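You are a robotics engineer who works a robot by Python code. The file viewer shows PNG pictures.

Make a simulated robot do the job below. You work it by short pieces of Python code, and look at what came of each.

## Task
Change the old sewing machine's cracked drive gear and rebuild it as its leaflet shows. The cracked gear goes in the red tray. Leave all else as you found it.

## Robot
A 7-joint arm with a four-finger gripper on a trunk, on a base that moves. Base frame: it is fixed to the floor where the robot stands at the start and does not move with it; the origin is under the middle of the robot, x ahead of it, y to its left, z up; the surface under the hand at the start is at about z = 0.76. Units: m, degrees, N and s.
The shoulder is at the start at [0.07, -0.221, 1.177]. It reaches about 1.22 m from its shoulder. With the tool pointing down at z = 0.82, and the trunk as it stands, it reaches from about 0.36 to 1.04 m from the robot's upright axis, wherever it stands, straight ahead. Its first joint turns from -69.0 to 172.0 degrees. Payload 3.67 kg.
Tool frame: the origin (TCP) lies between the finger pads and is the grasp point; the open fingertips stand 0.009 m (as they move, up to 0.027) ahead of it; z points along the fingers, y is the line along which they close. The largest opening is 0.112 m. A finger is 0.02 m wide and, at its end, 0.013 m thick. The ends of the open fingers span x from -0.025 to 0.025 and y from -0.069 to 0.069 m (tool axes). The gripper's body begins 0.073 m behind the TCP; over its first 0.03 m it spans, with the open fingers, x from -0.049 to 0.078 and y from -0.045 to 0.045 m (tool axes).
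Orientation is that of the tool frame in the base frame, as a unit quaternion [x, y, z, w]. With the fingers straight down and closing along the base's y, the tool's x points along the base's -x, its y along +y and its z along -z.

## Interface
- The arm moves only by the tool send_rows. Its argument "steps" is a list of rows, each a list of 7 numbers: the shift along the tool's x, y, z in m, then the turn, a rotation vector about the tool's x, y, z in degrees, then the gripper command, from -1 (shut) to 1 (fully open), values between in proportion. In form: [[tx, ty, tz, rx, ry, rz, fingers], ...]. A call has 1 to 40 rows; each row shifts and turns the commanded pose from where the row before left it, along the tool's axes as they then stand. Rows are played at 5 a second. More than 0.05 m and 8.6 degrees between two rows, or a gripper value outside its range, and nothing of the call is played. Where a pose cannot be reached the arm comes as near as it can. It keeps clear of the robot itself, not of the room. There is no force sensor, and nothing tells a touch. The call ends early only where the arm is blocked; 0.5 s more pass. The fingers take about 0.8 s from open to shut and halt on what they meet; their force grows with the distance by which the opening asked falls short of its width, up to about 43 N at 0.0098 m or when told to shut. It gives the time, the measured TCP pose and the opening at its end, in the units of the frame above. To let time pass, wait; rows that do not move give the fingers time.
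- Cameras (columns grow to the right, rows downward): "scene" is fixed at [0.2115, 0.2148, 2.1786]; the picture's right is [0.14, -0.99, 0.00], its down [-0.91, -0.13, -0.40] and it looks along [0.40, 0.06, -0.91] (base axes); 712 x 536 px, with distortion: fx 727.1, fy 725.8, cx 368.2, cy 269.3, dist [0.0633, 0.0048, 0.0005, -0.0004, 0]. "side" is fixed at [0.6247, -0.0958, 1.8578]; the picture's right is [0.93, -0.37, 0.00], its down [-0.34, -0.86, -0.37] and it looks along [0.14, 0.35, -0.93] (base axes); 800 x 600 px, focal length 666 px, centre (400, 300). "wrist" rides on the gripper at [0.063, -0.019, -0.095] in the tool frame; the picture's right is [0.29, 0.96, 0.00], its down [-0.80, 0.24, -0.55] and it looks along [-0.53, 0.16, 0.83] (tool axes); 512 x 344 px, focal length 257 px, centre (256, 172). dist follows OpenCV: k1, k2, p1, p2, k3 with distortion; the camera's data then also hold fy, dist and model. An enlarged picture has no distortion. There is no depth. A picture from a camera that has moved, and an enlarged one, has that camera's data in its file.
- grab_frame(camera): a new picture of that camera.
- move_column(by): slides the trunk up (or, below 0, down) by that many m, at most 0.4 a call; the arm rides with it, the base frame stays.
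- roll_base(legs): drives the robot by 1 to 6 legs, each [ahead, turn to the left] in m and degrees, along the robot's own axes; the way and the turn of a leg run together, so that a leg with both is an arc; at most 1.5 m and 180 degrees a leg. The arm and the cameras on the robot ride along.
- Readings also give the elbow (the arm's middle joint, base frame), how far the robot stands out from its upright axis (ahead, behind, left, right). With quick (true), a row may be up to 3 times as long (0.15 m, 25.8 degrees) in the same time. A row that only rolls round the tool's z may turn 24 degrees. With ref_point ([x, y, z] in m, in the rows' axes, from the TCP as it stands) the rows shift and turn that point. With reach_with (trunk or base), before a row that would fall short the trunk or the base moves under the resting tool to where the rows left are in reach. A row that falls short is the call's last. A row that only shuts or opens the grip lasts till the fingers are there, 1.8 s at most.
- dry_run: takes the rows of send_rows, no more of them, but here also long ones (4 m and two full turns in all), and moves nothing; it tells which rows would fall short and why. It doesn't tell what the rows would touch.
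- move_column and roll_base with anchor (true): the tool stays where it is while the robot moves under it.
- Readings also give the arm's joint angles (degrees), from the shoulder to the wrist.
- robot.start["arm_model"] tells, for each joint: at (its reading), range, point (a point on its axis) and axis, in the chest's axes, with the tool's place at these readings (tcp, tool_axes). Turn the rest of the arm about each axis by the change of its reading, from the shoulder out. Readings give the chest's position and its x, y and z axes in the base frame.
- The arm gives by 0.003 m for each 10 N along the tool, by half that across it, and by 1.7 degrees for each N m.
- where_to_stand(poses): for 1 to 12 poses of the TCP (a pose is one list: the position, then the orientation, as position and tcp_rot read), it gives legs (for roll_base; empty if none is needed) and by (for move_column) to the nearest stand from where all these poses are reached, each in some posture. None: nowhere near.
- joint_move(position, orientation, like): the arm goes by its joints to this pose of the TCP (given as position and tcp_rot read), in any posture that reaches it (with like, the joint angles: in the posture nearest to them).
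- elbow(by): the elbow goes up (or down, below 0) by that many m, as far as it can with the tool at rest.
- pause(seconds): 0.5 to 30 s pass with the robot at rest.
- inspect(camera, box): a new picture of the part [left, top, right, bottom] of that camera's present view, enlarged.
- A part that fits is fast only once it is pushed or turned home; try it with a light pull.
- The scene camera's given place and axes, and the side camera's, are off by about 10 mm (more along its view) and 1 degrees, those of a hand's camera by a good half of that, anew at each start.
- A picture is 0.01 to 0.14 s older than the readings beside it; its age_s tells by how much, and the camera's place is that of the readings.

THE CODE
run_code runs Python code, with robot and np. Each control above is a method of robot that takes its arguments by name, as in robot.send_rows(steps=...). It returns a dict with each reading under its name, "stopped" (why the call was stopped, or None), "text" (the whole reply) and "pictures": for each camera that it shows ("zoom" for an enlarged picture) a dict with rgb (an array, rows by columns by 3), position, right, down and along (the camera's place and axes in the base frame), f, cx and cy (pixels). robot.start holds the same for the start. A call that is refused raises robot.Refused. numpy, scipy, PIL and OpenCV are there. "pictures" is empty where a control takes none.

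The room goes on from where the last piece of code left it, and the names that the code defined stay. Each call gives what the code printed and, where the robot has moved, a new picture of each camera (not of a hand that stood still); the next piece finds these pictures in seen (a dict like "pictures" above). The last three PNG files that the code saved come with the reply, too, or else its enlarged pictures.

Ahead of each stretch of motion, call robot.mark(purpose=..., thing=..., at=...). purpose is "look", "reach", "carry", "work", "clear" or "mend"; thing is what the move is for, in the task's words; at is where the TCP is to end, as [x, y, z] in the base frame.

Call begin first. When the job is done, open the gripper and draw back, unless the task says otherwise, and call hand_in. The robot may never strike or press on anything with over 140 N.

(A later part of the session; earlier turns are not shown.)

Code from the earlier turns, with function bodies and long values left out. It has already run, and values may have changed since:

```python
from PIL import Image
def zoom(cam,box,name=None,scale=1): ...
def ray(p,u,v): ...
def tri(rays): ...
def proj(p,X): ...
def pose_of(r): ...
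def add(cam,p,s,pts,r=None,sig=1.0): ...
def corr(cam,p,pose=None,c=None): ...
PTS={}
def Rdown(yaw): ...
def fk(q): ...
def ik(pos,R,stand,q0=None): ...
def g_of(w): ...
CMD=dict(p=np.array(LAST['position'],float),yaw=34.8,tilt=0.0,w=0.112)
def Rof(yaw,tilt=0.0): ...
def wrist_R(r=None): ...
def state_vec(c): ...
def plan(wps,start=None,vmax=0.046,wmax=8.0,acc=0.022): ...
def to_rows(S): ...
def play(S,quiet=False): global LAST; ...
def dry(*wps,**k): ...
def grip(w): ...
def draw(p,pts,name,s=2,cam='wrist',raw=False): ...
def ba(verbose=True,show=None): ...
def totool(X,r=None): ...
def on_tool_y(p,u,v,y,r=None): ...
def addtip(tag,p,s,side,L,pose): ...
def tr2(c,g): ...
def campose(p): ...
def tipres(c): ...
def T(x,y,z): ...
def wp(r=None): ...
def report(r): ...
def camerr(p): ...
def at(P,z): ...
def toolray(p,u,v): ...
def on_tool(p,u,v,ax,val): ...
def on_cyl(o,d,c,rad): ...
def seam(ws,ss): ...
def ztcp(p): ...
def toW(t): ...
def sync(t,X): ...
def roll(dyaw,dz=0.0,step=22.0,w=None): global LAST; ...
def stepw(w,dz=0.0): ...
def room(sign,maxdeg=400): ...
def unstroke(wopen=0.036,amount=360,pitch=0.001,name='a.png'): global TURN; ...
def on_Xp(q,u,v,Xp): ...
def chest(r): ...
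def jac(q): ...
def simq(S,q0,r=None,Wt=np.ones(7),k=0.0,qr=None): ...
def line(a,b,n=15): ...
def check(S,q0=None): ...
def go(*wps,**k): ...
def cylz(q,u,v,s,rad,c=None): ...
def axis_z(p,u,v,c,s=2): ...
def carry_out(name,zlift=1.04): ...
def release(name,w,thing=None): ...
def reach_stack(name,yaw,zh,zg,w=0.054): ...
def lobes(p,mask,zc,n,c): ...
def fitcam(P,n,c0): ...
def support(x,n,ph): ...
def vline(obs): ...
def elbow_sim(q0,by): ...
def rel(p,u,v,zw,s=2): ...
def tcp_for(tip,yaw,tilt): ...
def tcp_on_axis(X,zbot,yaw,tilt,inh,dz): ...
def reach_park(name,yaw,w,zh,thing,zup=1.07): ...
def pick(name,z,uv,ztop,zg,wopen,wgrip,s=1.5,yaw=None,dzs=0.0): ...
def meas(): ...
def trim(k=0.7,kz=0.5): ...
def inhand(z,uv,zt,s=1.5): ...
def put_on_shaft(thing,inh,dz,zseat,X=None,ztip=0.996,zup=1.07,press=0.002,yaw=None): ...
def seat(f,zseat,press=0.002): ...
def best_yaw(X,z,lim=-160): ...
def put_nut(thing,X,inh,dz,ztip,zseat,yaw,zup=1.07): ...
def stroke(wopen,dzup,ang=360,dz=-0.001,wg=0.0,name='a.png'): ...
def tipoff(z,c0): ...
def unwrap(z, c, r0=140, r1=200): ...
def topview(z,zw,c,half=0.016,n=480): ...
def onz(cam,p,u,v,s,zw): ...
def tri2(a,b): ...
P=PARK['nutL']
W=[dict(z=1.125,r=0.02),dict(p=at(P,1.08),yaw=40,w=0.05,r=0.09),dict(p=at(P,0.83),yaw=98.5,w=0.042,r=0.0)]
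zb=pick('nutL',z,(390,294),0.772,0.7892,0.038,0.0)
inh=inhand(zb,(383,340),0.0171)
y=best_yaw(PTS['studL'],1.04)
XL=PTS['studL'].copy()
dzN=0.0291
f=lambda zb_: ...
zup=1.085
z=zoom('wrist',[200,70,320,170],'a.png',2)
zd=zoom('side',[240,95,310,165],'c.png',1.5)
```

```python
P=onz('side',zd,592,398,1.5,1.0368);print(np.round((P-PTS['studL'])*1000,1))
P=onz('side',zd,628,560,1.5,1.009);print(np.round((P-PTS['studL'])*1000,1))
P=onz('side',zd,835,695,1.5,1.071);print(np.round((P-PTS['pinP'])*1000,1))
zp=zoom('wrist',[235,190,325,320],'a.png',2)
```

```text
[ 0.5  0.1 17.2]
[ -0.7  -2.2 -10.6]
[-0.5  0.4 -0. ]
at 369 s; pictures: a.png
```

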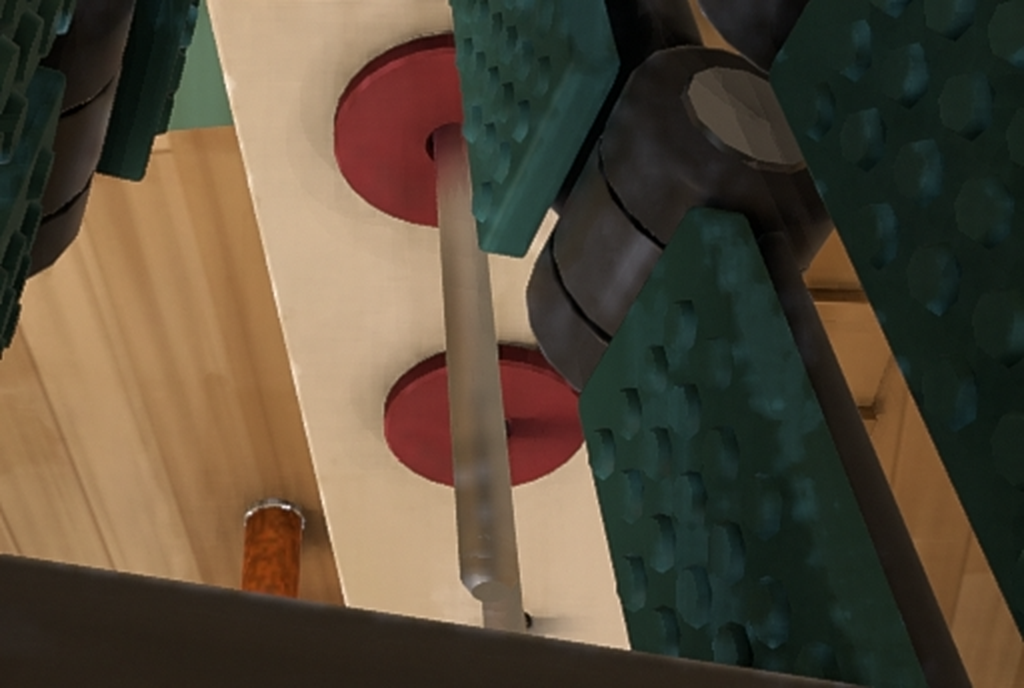

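```python
CMD['p']+=np.array([0.0006,-0.0004,0.0])
robot.mark(purpose='work',thing='left black nut',at=list(f(1.012)))
go(dict(p=f(1.0215),v=0.003),dict(p=f(1.0118),v=0.004))
print(np.round((meas()-CMD['p'])*1000,1),room(-1),room(1))
z=zoom('wrist',[200,70,320,170],'a.png',2);camerr(z)
def bright(z,name,box=(170,150,340,300),g=0.55,s=5):
    im=z['rgb'][box[1]:box[3],box[0]:box[2]].astype(float)/255
    Image.fromarray((im**g*255).astype(np.uint8)).resize(((box[2]-box[0])*s,(box[3]-box[1])*s),Image.BICUBIC).save(name)
bright(z,'b.png')
```

```text
elbow Y min -0.049 X max 0.717 z min 1.321 q end [ 108.   17.   74.   84.  -72.  -82. -158.] |J6| min 82
t 369.7 cmd [0.6852 0.5355 1.0409] err [-0.8  0.1  1.6] [-0.08 -0.64 -0.38] yaw 256.0 w 0.0229 q [108.0, 16.7, 73.6, 84.0, -72.1, -81.5, -157.6]  
[-0.4  0.6  1.7] 370 10
cam err [-0.   1.   1.7] [-0.   -0.6  -0.33]
at 370 s; pictures: scene, wrist, side, a.png, b.png
```

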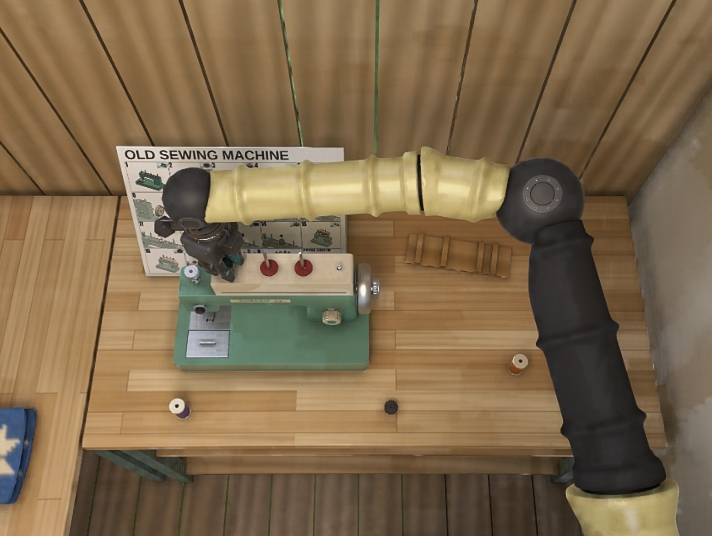

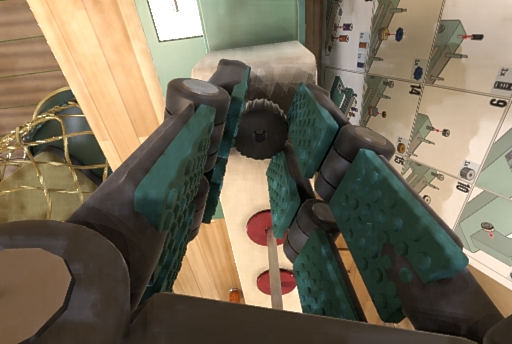

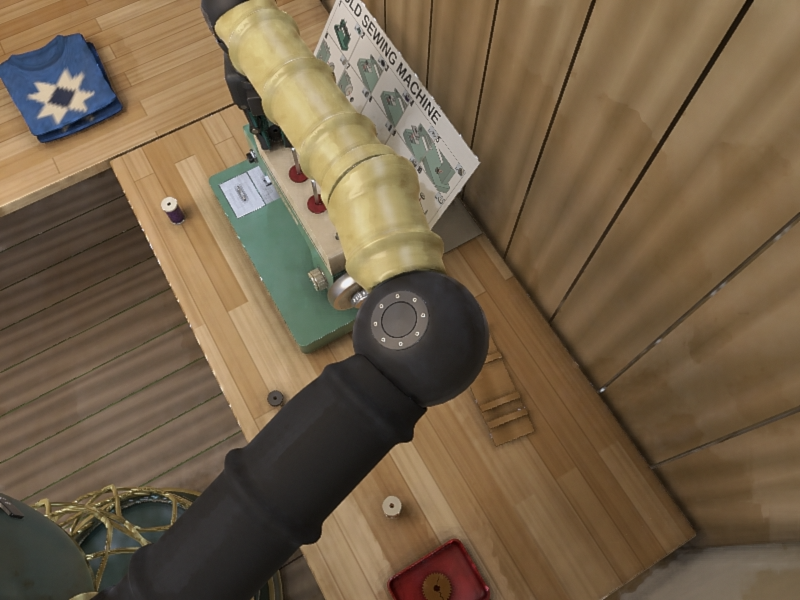

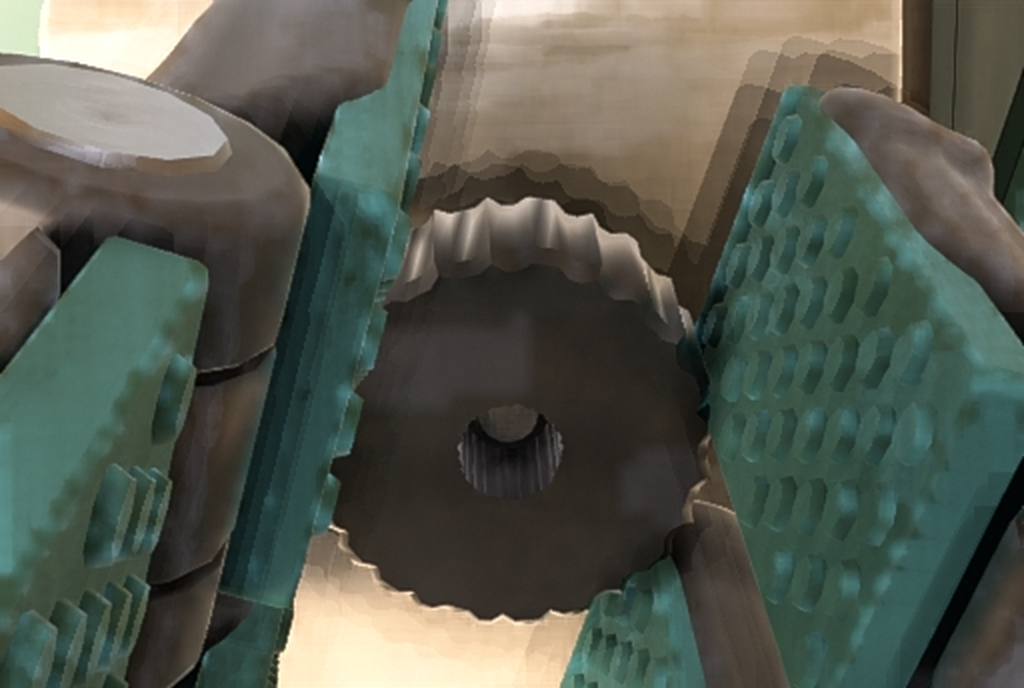

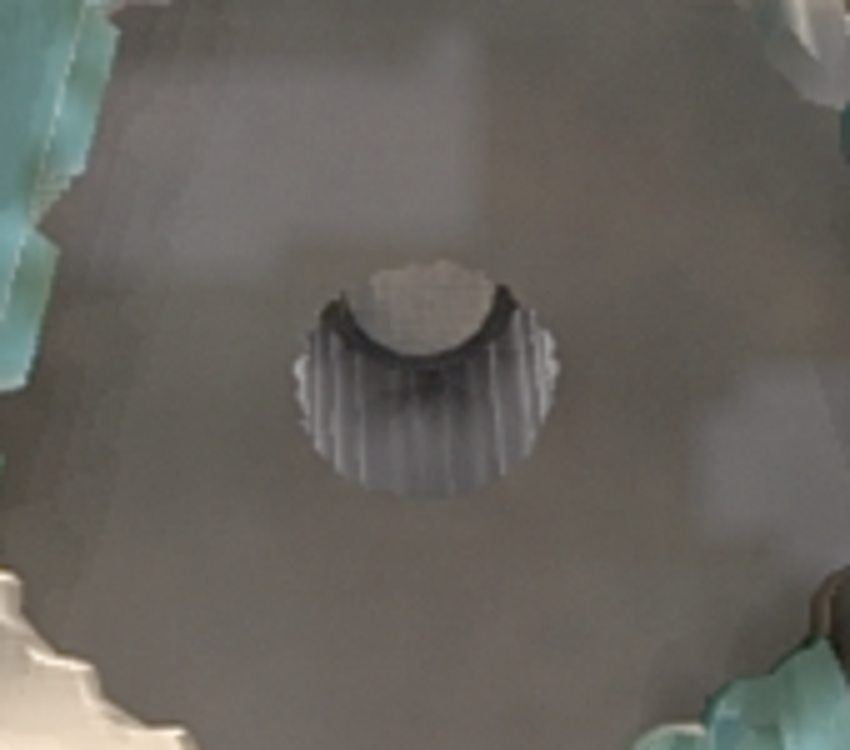

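```python
roll(-360,dz=-0.0015,step=23.8)
z=zoom('wrist',[200,70,320,170],'a.png',2);camerr(z);bright(z,'b.png')
print(np.round((meas()-CMD['p'])*1000,1),room(-1),room(1))
```

```text
t 373.5 cmd [0.6852 0.5355 1.0394] err [1.5 0.8 0.1] [ 0.07 -0.09 -0.38] yaw -104.0 w 0.0229 q [137.0, -11.2, 20.3, 83.8, -7.6, -52.5, 166.0]  
cam err [1.1 1.  1. ] [ 0.04 -0.1  -0.39]
[1.3 0.9 0.5] 10 370
at 373 s; pictures: scene, wrist, side, a.png, b.png
```

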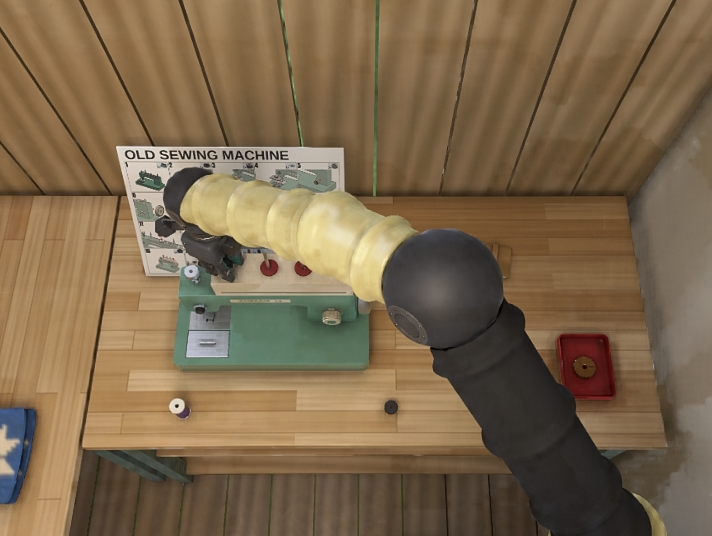

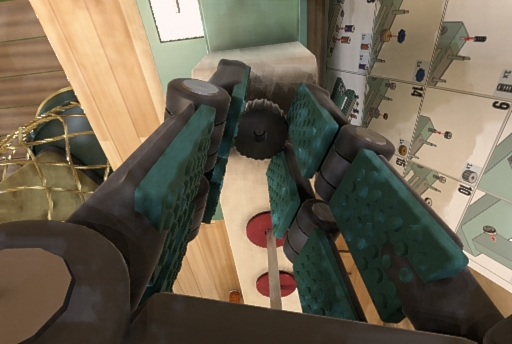

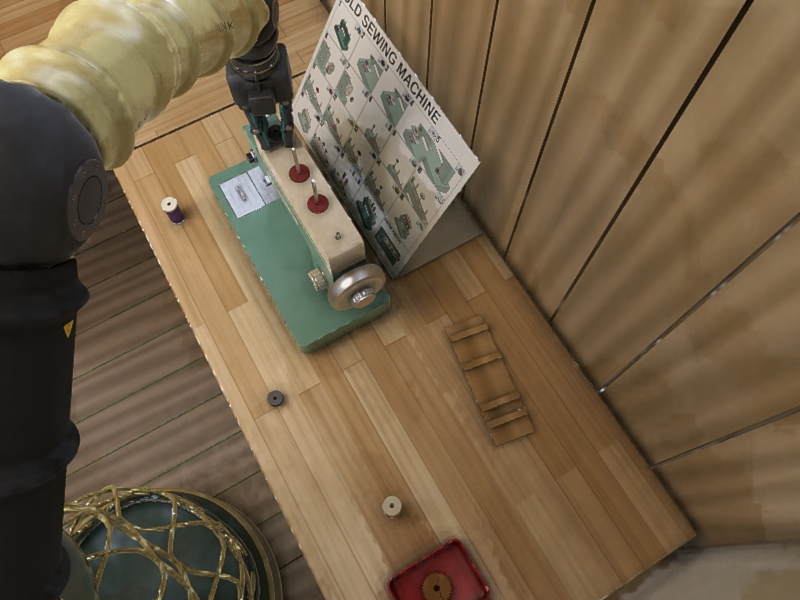

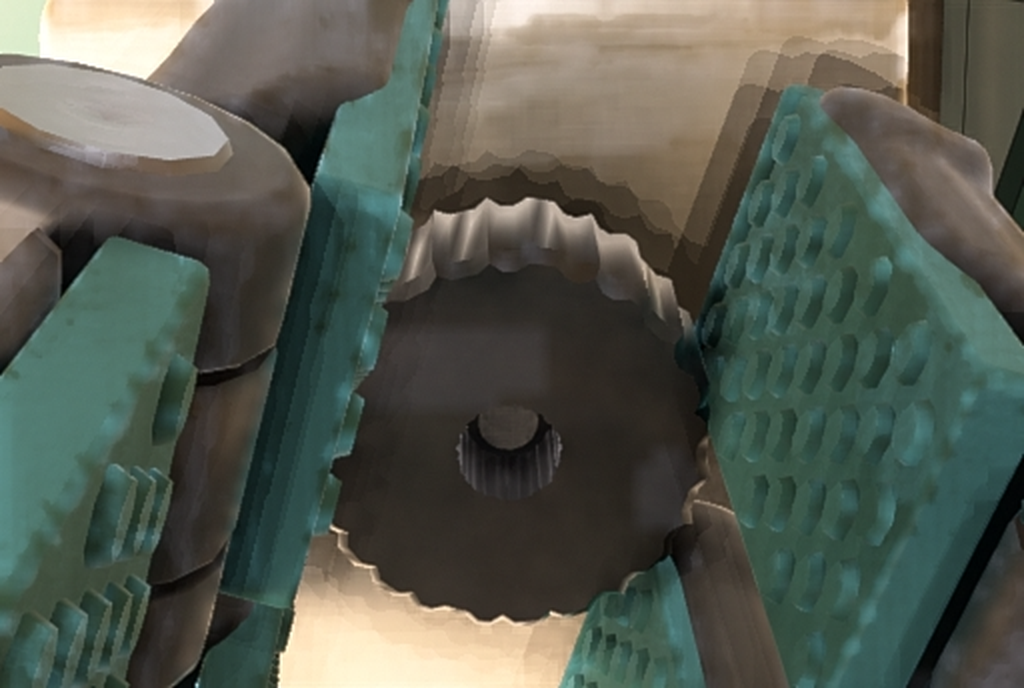

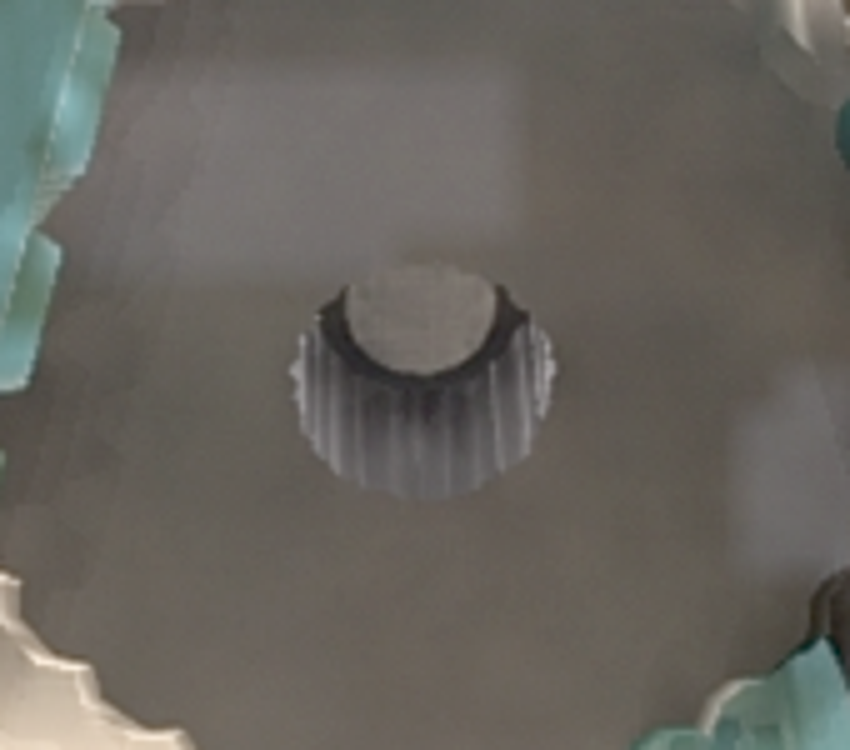

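```python
def stroke(wopen,dzup,ang=360,back=None,dz=-0.001,dxy=(0,0)):
    back=ang if back is None else back
    s=state_vec(CMD);e=s.copy();e[5]=wopen;e[0]+=dxy[0];e[1]+=dxy[1];play(np.array([s,e]))
    roll(back,dz=dzup,step=23.8)
    grip(0.0)
    z0=zoom('wrist',[200,70,320,170]);bright(z0,'a.png')
    roll(-ang,dz=dz,step=23.8)
    z=zoom('wrist',[200,70,320,170]);camerr(z);bright(z,'b.png')
    print(np.round((meas()-CMD['p'])*1000,1))
    return z0,z
robot.mark(purpose='work',thing='left black nut',at=list(at(CMD['p'],1.039)))
z0,z=stroke(0.037,0.0008)
```

```text
t 374.0 cmd [0.6852 0.5355 1.0394] err [-0.3  0.8  0. ] [ 0.16 -0.02 -0.54] yaw -104.0 w 0.0364 q [137.0, -11.2, 20.3, 84.0, -7.5, -52.3, 166.1]  
t 377.8 cmd [0.6852 0.5355 1.0402] err [-0.2 -0.1  0.9] [0.18 0.14 0.19] yaw 256.0 w 0.0364 q [107.1, 17.1, 74.7, 83.9, -72.4, -81.9, -158.0]  
t 378.4 cmd [0.6852 0.5355 1.0402] err [-0.4 -0.8  0.9] [ 0.12 -0.34  0.03] yaw 256.0 w 0.0229 q [107.3, 17.1, 74.5, 84.1, -72.8, -81.7, -157.7]  
t 382.2 cmd [0.6852 0.5355 1.0392] err [1.2 0.3 1.2] [ 0.    0.   -0.38] yaw -104.0 w 0.0229 q [136.7, -10.2, 21.5, 83.9, -9.4, -52.5, 167.4]  
cam err [ 0.   0.5 -1.1] [ 0.1  -0.02 -0.41]
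[0.6 0.4 0. ]
at 382 s; pictures: scene, wrist, side, a.png, b.png
```

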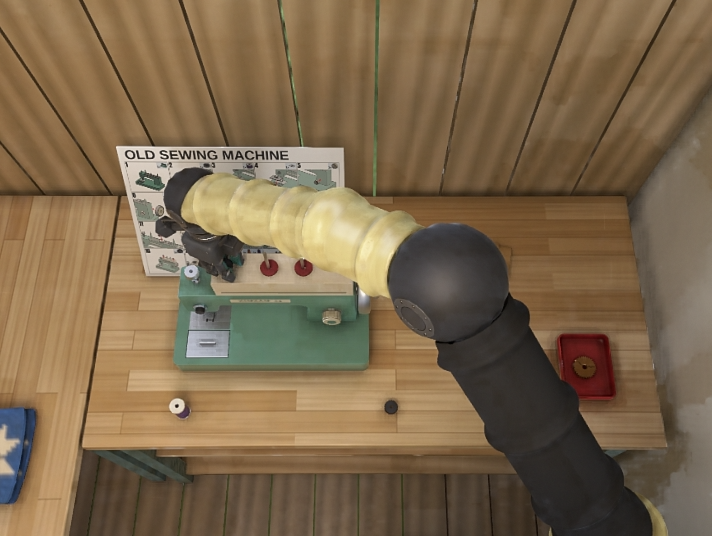

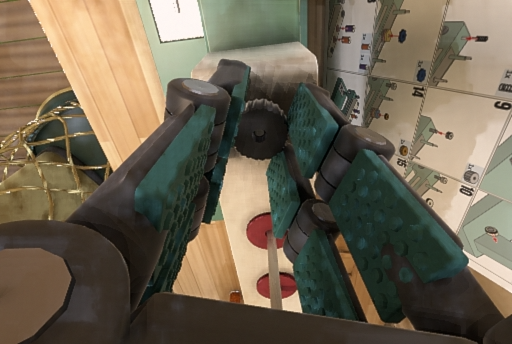

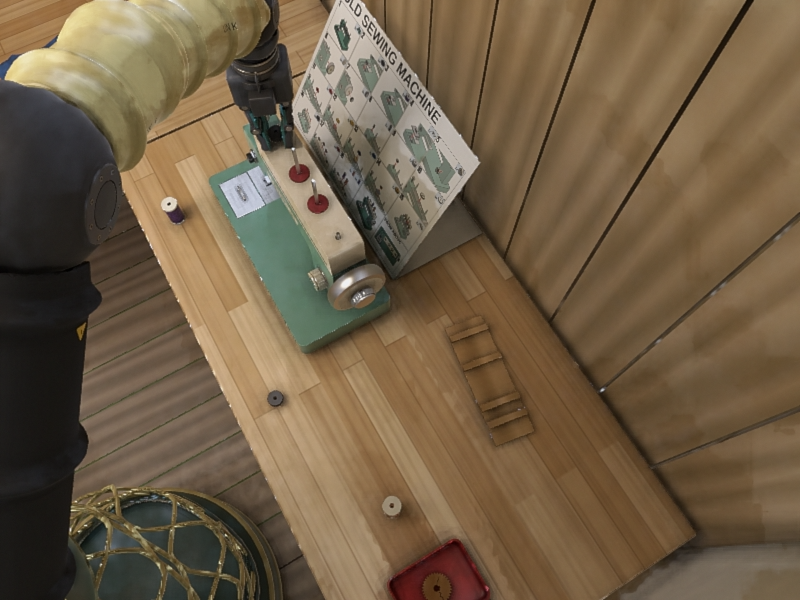

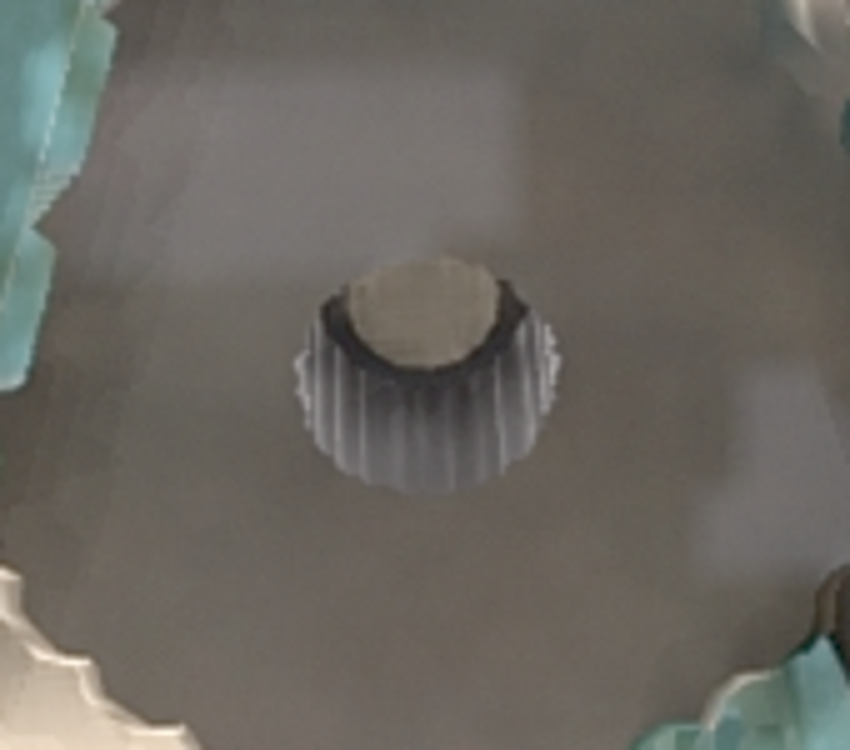

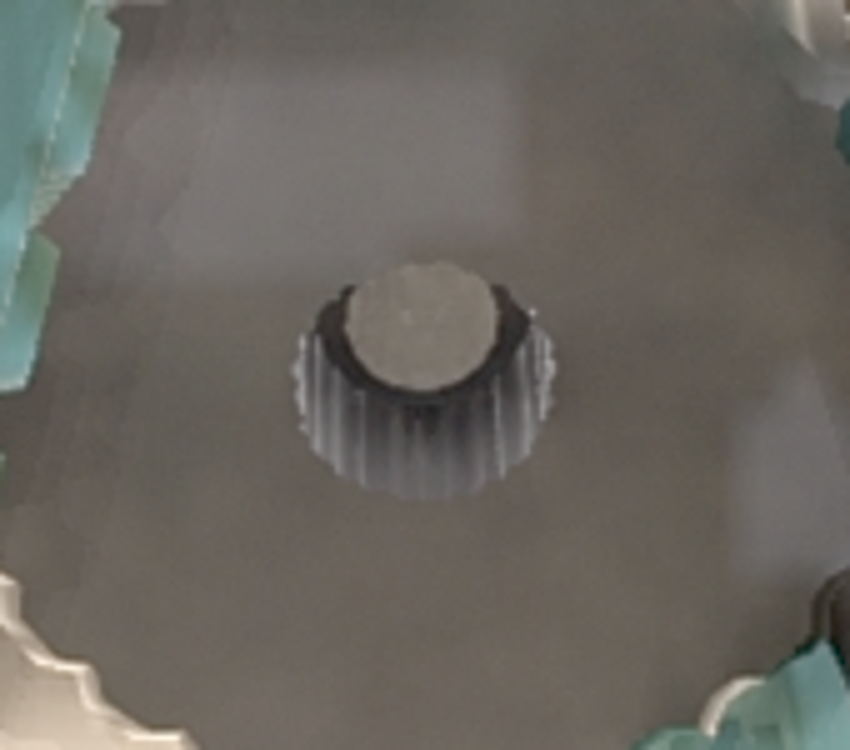

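```python
robot.mark(purpose='work',thing='left black nut',at=list(at(CMD['p'],1.0382)))
z0,z=stroke(0.037,0.0,ang=376,back=368)
print(room(-1),room(1))
```

```text
t 382.9 cmd [0.6852 0.5355 1.0392] err [-1.1  0.3 -0.6] [ 0.16 -0.02 -0.06] yaw -104.0 w 0.0363 q [136.7, -10.2, 21.5, 84.0, -9.5, -52.5, 167.1]  
t 386.8 cmd [0.6852 0.5355 1.0392] err [-0.1 -1.1 -0.2] [ 0.24 -0.09  0.16] yaw 264.0 w 0.0363 q [106.5, 17.2, 75.4, 84.0, -73.4, -82.3, -165.7]  
t 387.3 cmd [0.6852 0.5355 1.0392] err [0.9 0.1 1.4] [ 0.4  -0.1   0.16] yaw 264.0 w 0.0233 q [106.5, 17.2, 75.4, 84.0, -73.4, -82.2, -165.8]  
t 391.2 cmd [0.6852 0.5355 1.0382] err [ 1.8  0.4 -0.4] [ 0.09  0.06 -0.17] yaw -112.0 w 0.0233 q [137.2, -12.3, 19.0, 83.8, -5.2, -52.3, 172.0]  
cam err [ 1.5 -1.  -0.1] [-0.01  0.07 -0.08]
[ 1.6 -0.3 -0.2]
0 380
at 391 s; pictures: scene, wrist, side, a.png, b.png
```

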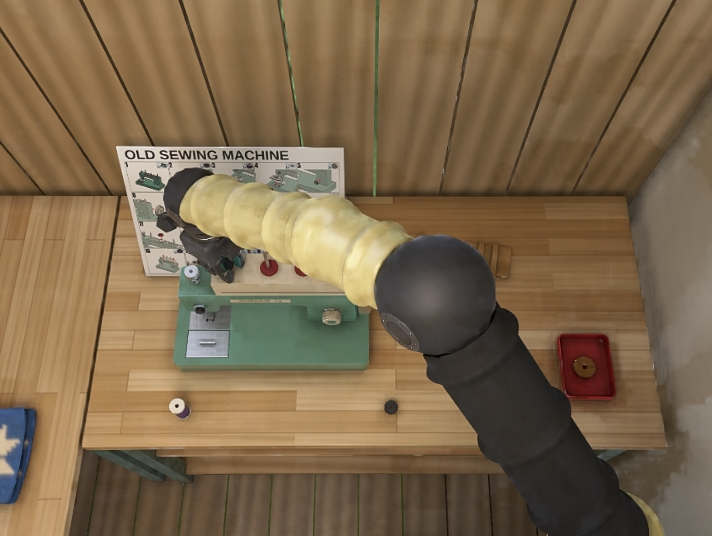

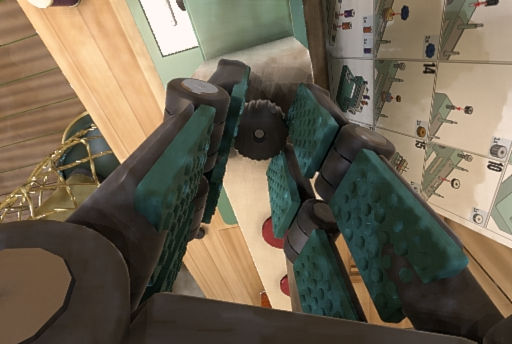

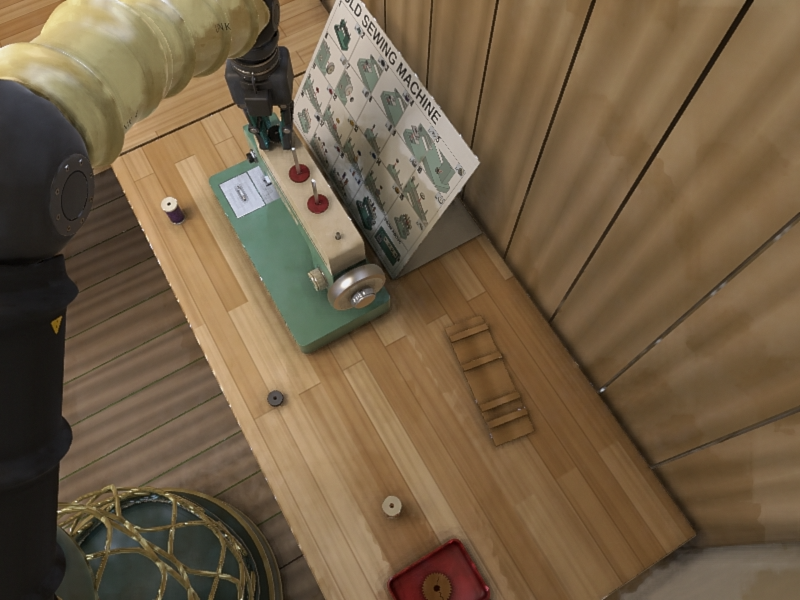

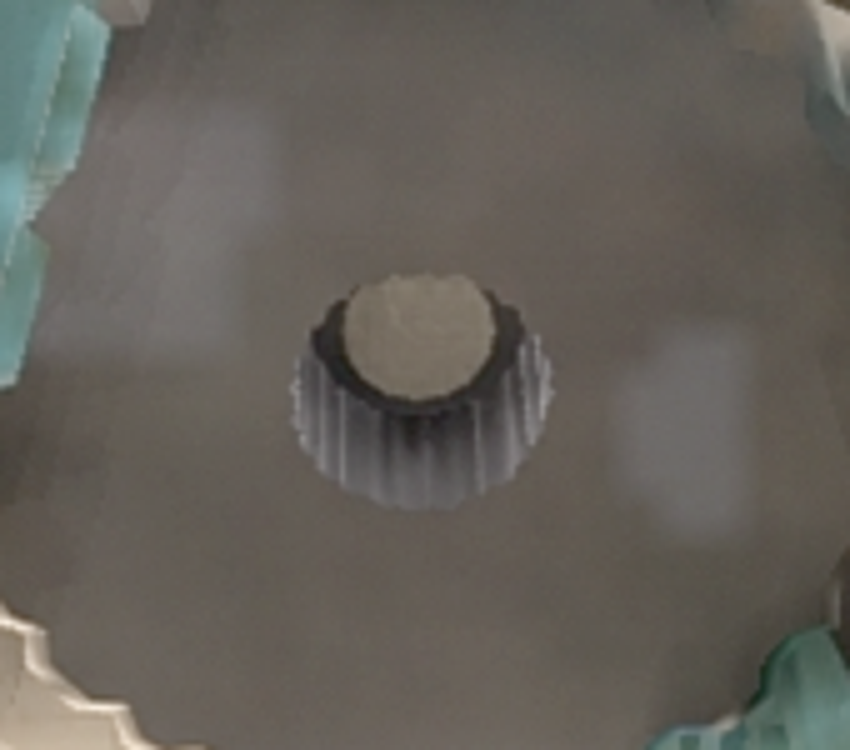

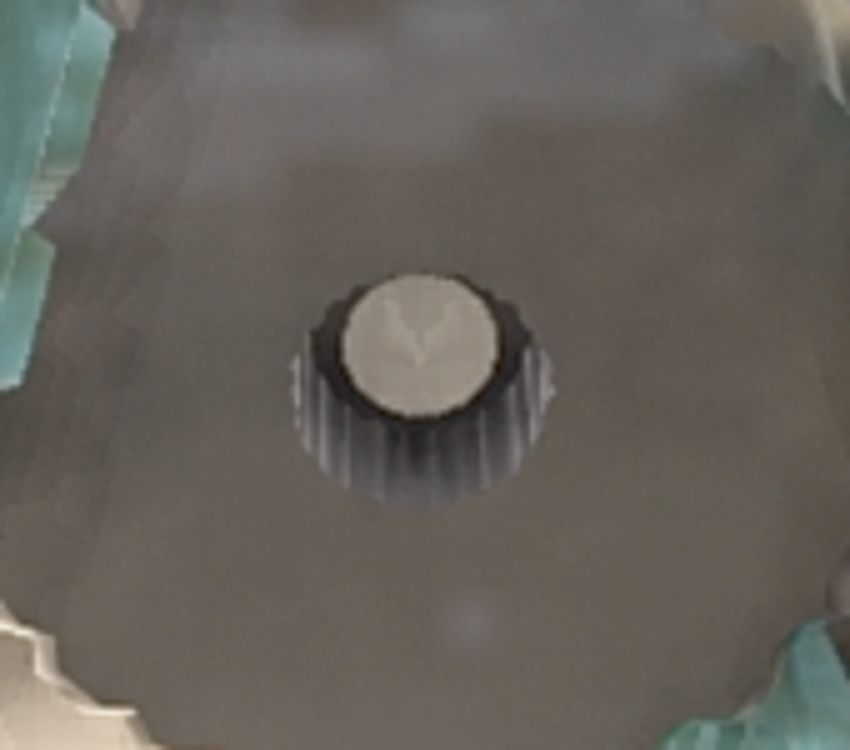

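```python
robot.mark(purpose='work',thing='left black nut',at=list(at(CMD['p'],1.0377)))
z0,z=stroke(0.037,0.0005,ang=372,back=378)
print(room(-1),room(1))
```

```text
t 392.1 cmd [0.6852 0.5355 1.0382] err [1.6 0.3 0. ] [ 0.09  0.06 -0.17] yaw -112.0 w 0.0366 q [137.3, -12.3, 19.0, 83.8, -5.2, -52.4, 172.1]  
t 396.1 cmd [0.6852 0.5355 1.0387] err [0.2 1.  0.1] [ 0.16 -0.01  0.03] yaw 266.0 w 0.0366 q [107.0, 17.0, 74.9, 83.9, -72.7, -82.1, -167.9]  
t 396.6 cmd [0.6852 0.5355 1.0387] err [0.4 0.1 0.8] [0.08 0.08 0.27] yaw 266.0 w 0.024 q [107.0, 17.1, 74.9, 83.8, -72.6, -82.1, -168.1]  
t 400.5 cmd [0.6852 0.5355 1.0377] err [0.5 0.2 0. ] [ 0.23 -0.11 -0.1 ] yaw -106.0 w 0.0233 q [136.7, -10.6, 21.0, 84.1, -8.7, -52.0, 168.6]  
cam err [ 0.1  1.6 -1.1] [ 0.26 -0.18 -0.13]
[ 0.3  0.9 -0.6]
10 380
at 400 s; pictures: scene, wrist, side, a.png, b.png
```

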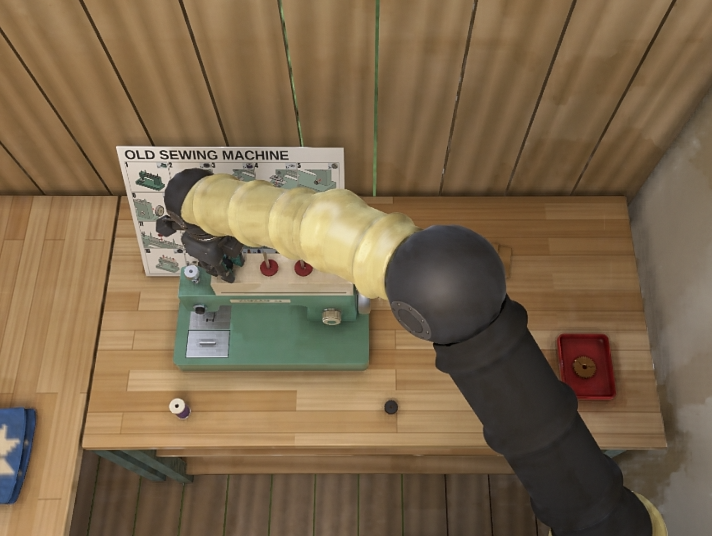

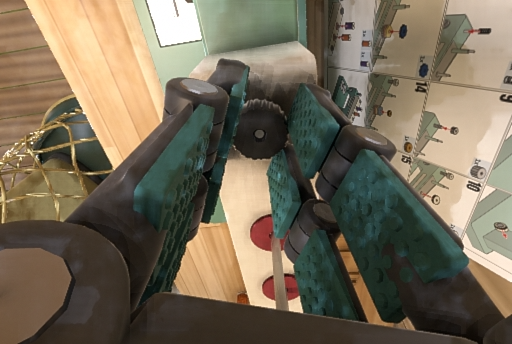

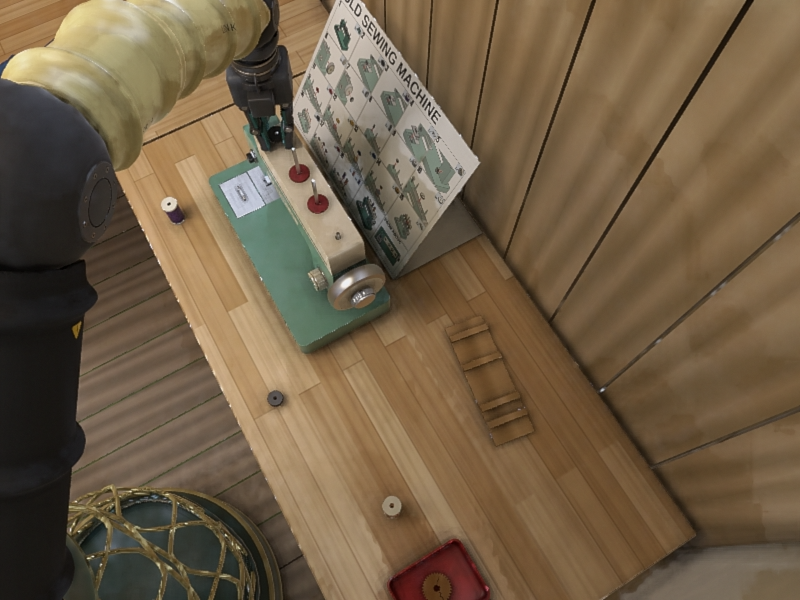

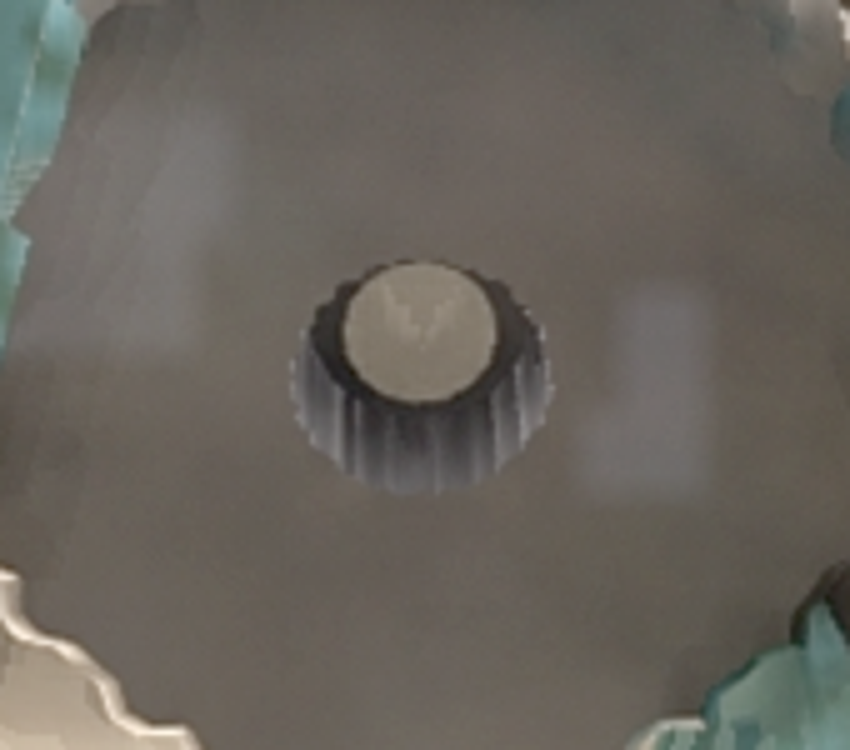

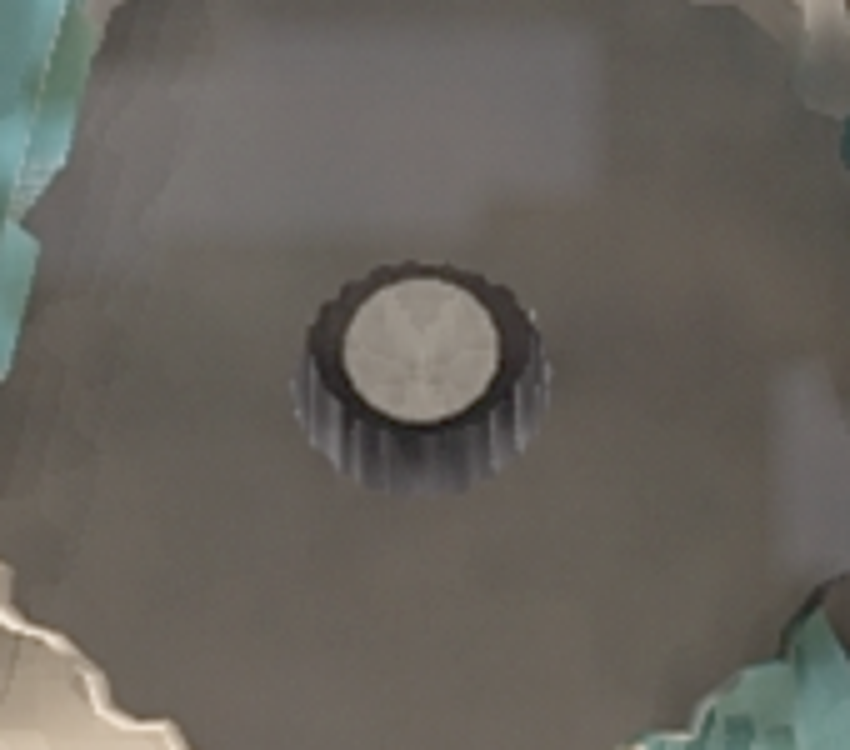

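```python
robot.mark(purpose='work',thing='left black nut',at=list(at(CMD['p'],1.038)))
stepw(0.037);roll(166,dz=0.0005,step=23.8);grip(0.0)
z0=zoom('wrist',[200,70,320,170],'b.png',2);camerr(z0)
roll(-67,dz=0,step=15)
z1=zoom('wrist',[200,70,320,170],'a.png',2);camerr(z1);bright(z1,'c.png')
```

```text
t 401.4 cmd [0.6852 0.5355 1.0377] err [-0.3  0.6  1.6] [-0.11 -0.23 -0.17] yaw -106.0 w 0.0374 q [136.7, -10.9, 20.9, 83.8, -8.7, -52.6, 168.8]  
t 403.6 cmd [0.6852 0.5355 1.0382] err [-0.8  1.1  0.8] [ 0.06 -0.1   0.1 ] yaw 60.0 w 0.0374 q [122.0, 9.5, 51.5, 83.8, -51.9, -66.2, 29.7]  
t 404.2 cmd [0.6852 0.5355 1.0382] err [0.1 0.6 1.3] [ 0.02 -0.26 -0.1 ] yaw 60.0 w 0.0243 q [122.0, 9.5, 51.4, 83.9, -51.9, -66.2, 29.8]  
cam err [0.1 0.2 0.1] [ 0.15 -0.21 -0.2 ]
t 405.8 cmd [0.6852 0.5355 1.0382] err [0.1 0.6 1. ] [-0.11  0.01  0.23] yaw -7.0 w 0.0224 q [128.5, 3.1, 39.8, 83.7, -37.7, -59.5, 88.4]  
cam err [-0.9  0.3 -1.1] [-0.05 -0.02  0.25]
at 406 s; pictures: scene, wrist, side, b.png, a.png, c.png
```

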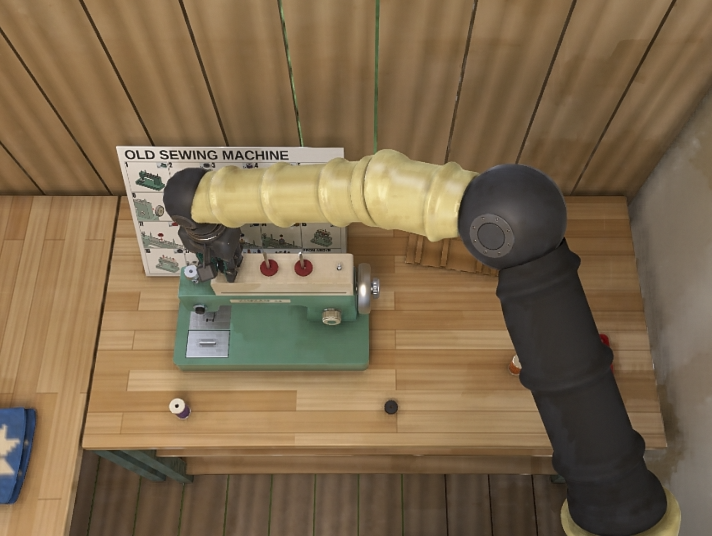

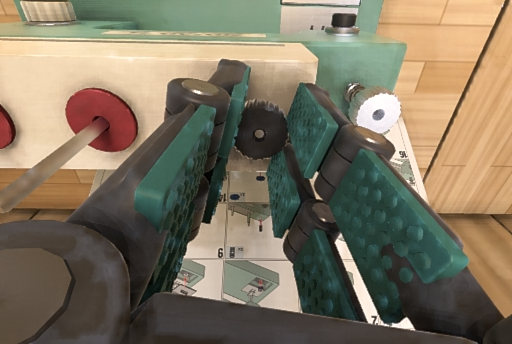

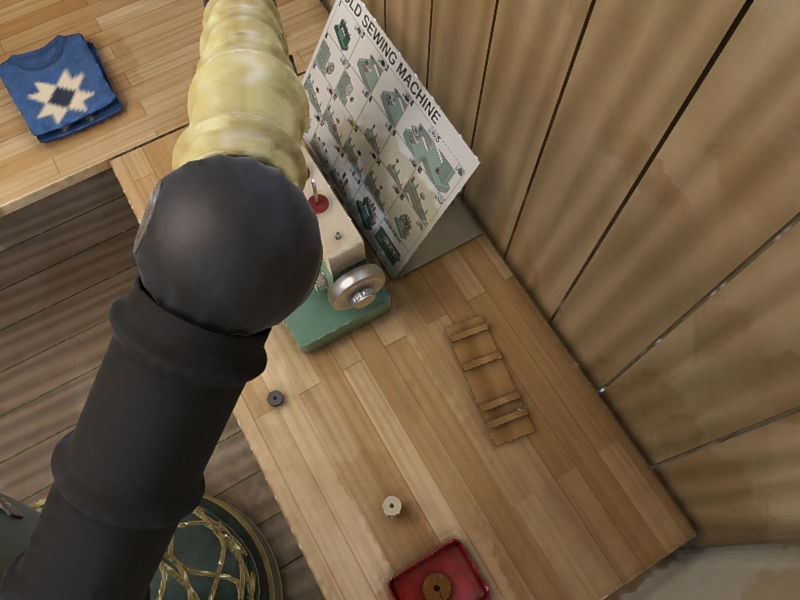

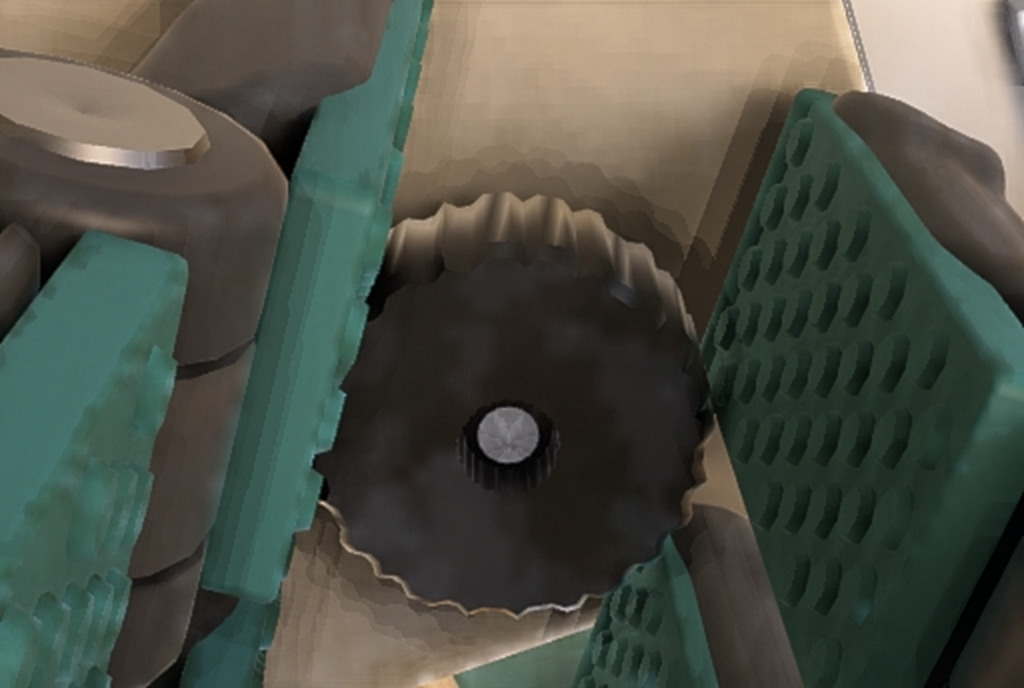

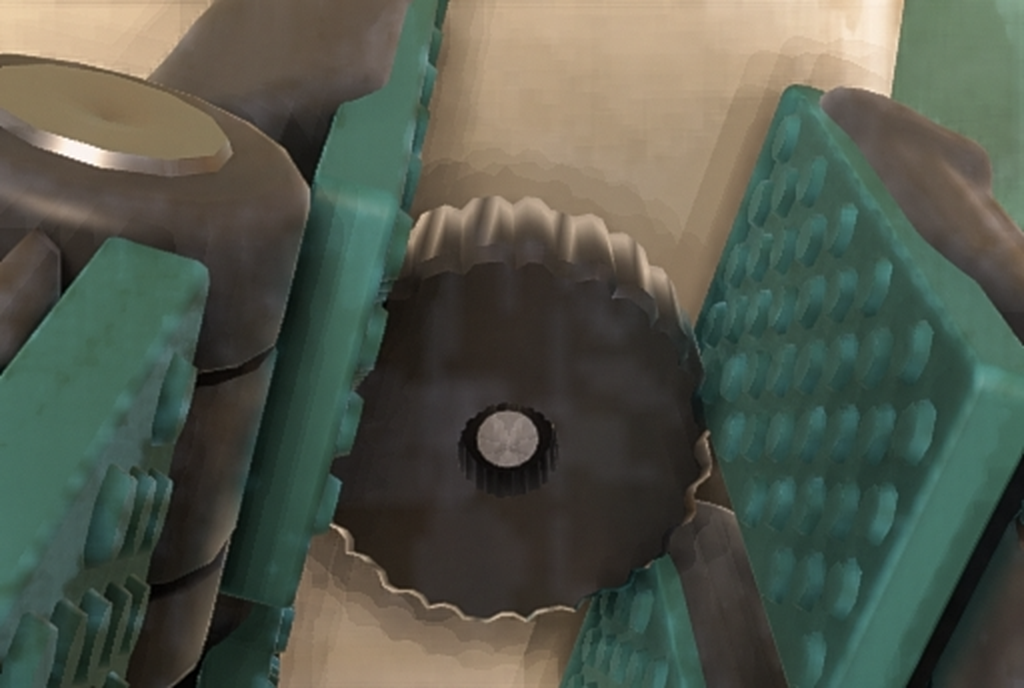

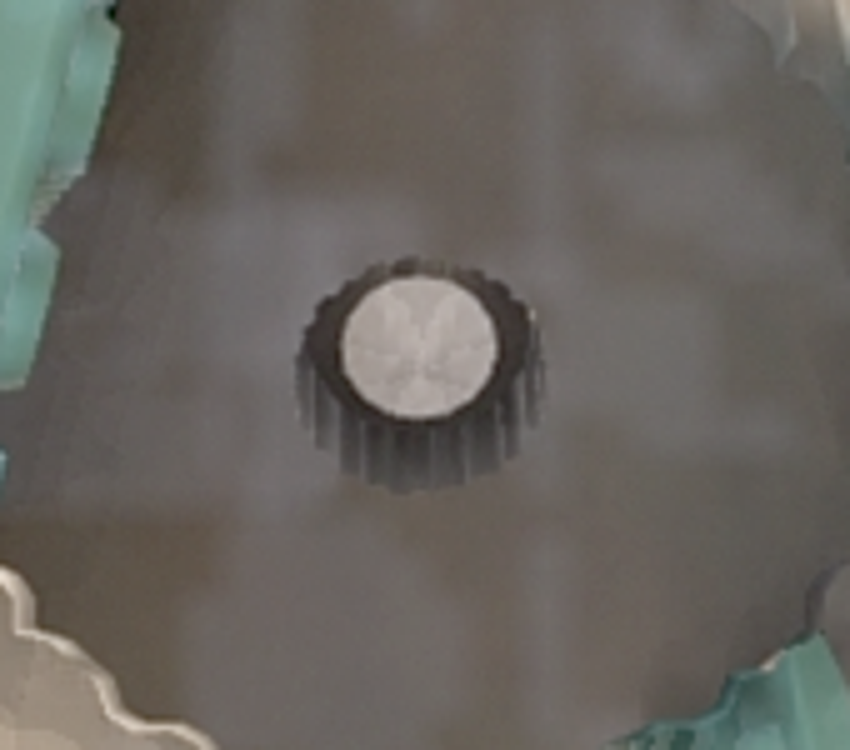

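```python
roll(-20,dz=0,step=10)
z2=zoom('wrist',[200,70,320,170],'a.png',2);camerr(z2);bright(z2,'c.png')
```

```text
t 406.7 cmd [0.6852 0.5355 1.0382] err [0.1 0.7 0.9] [-0.22  0.05  0.65] yaw -27.0 w 0.0224 q [130.1, 0.9, 36.5, 83.7, -33.3, -57.9, 105.5]  
cam err [ 0.1  0.  -0.5] [-0.19 -0.04  0.44]
at 407 s; pictures: scene, wrist, side, a.png, c.png
```

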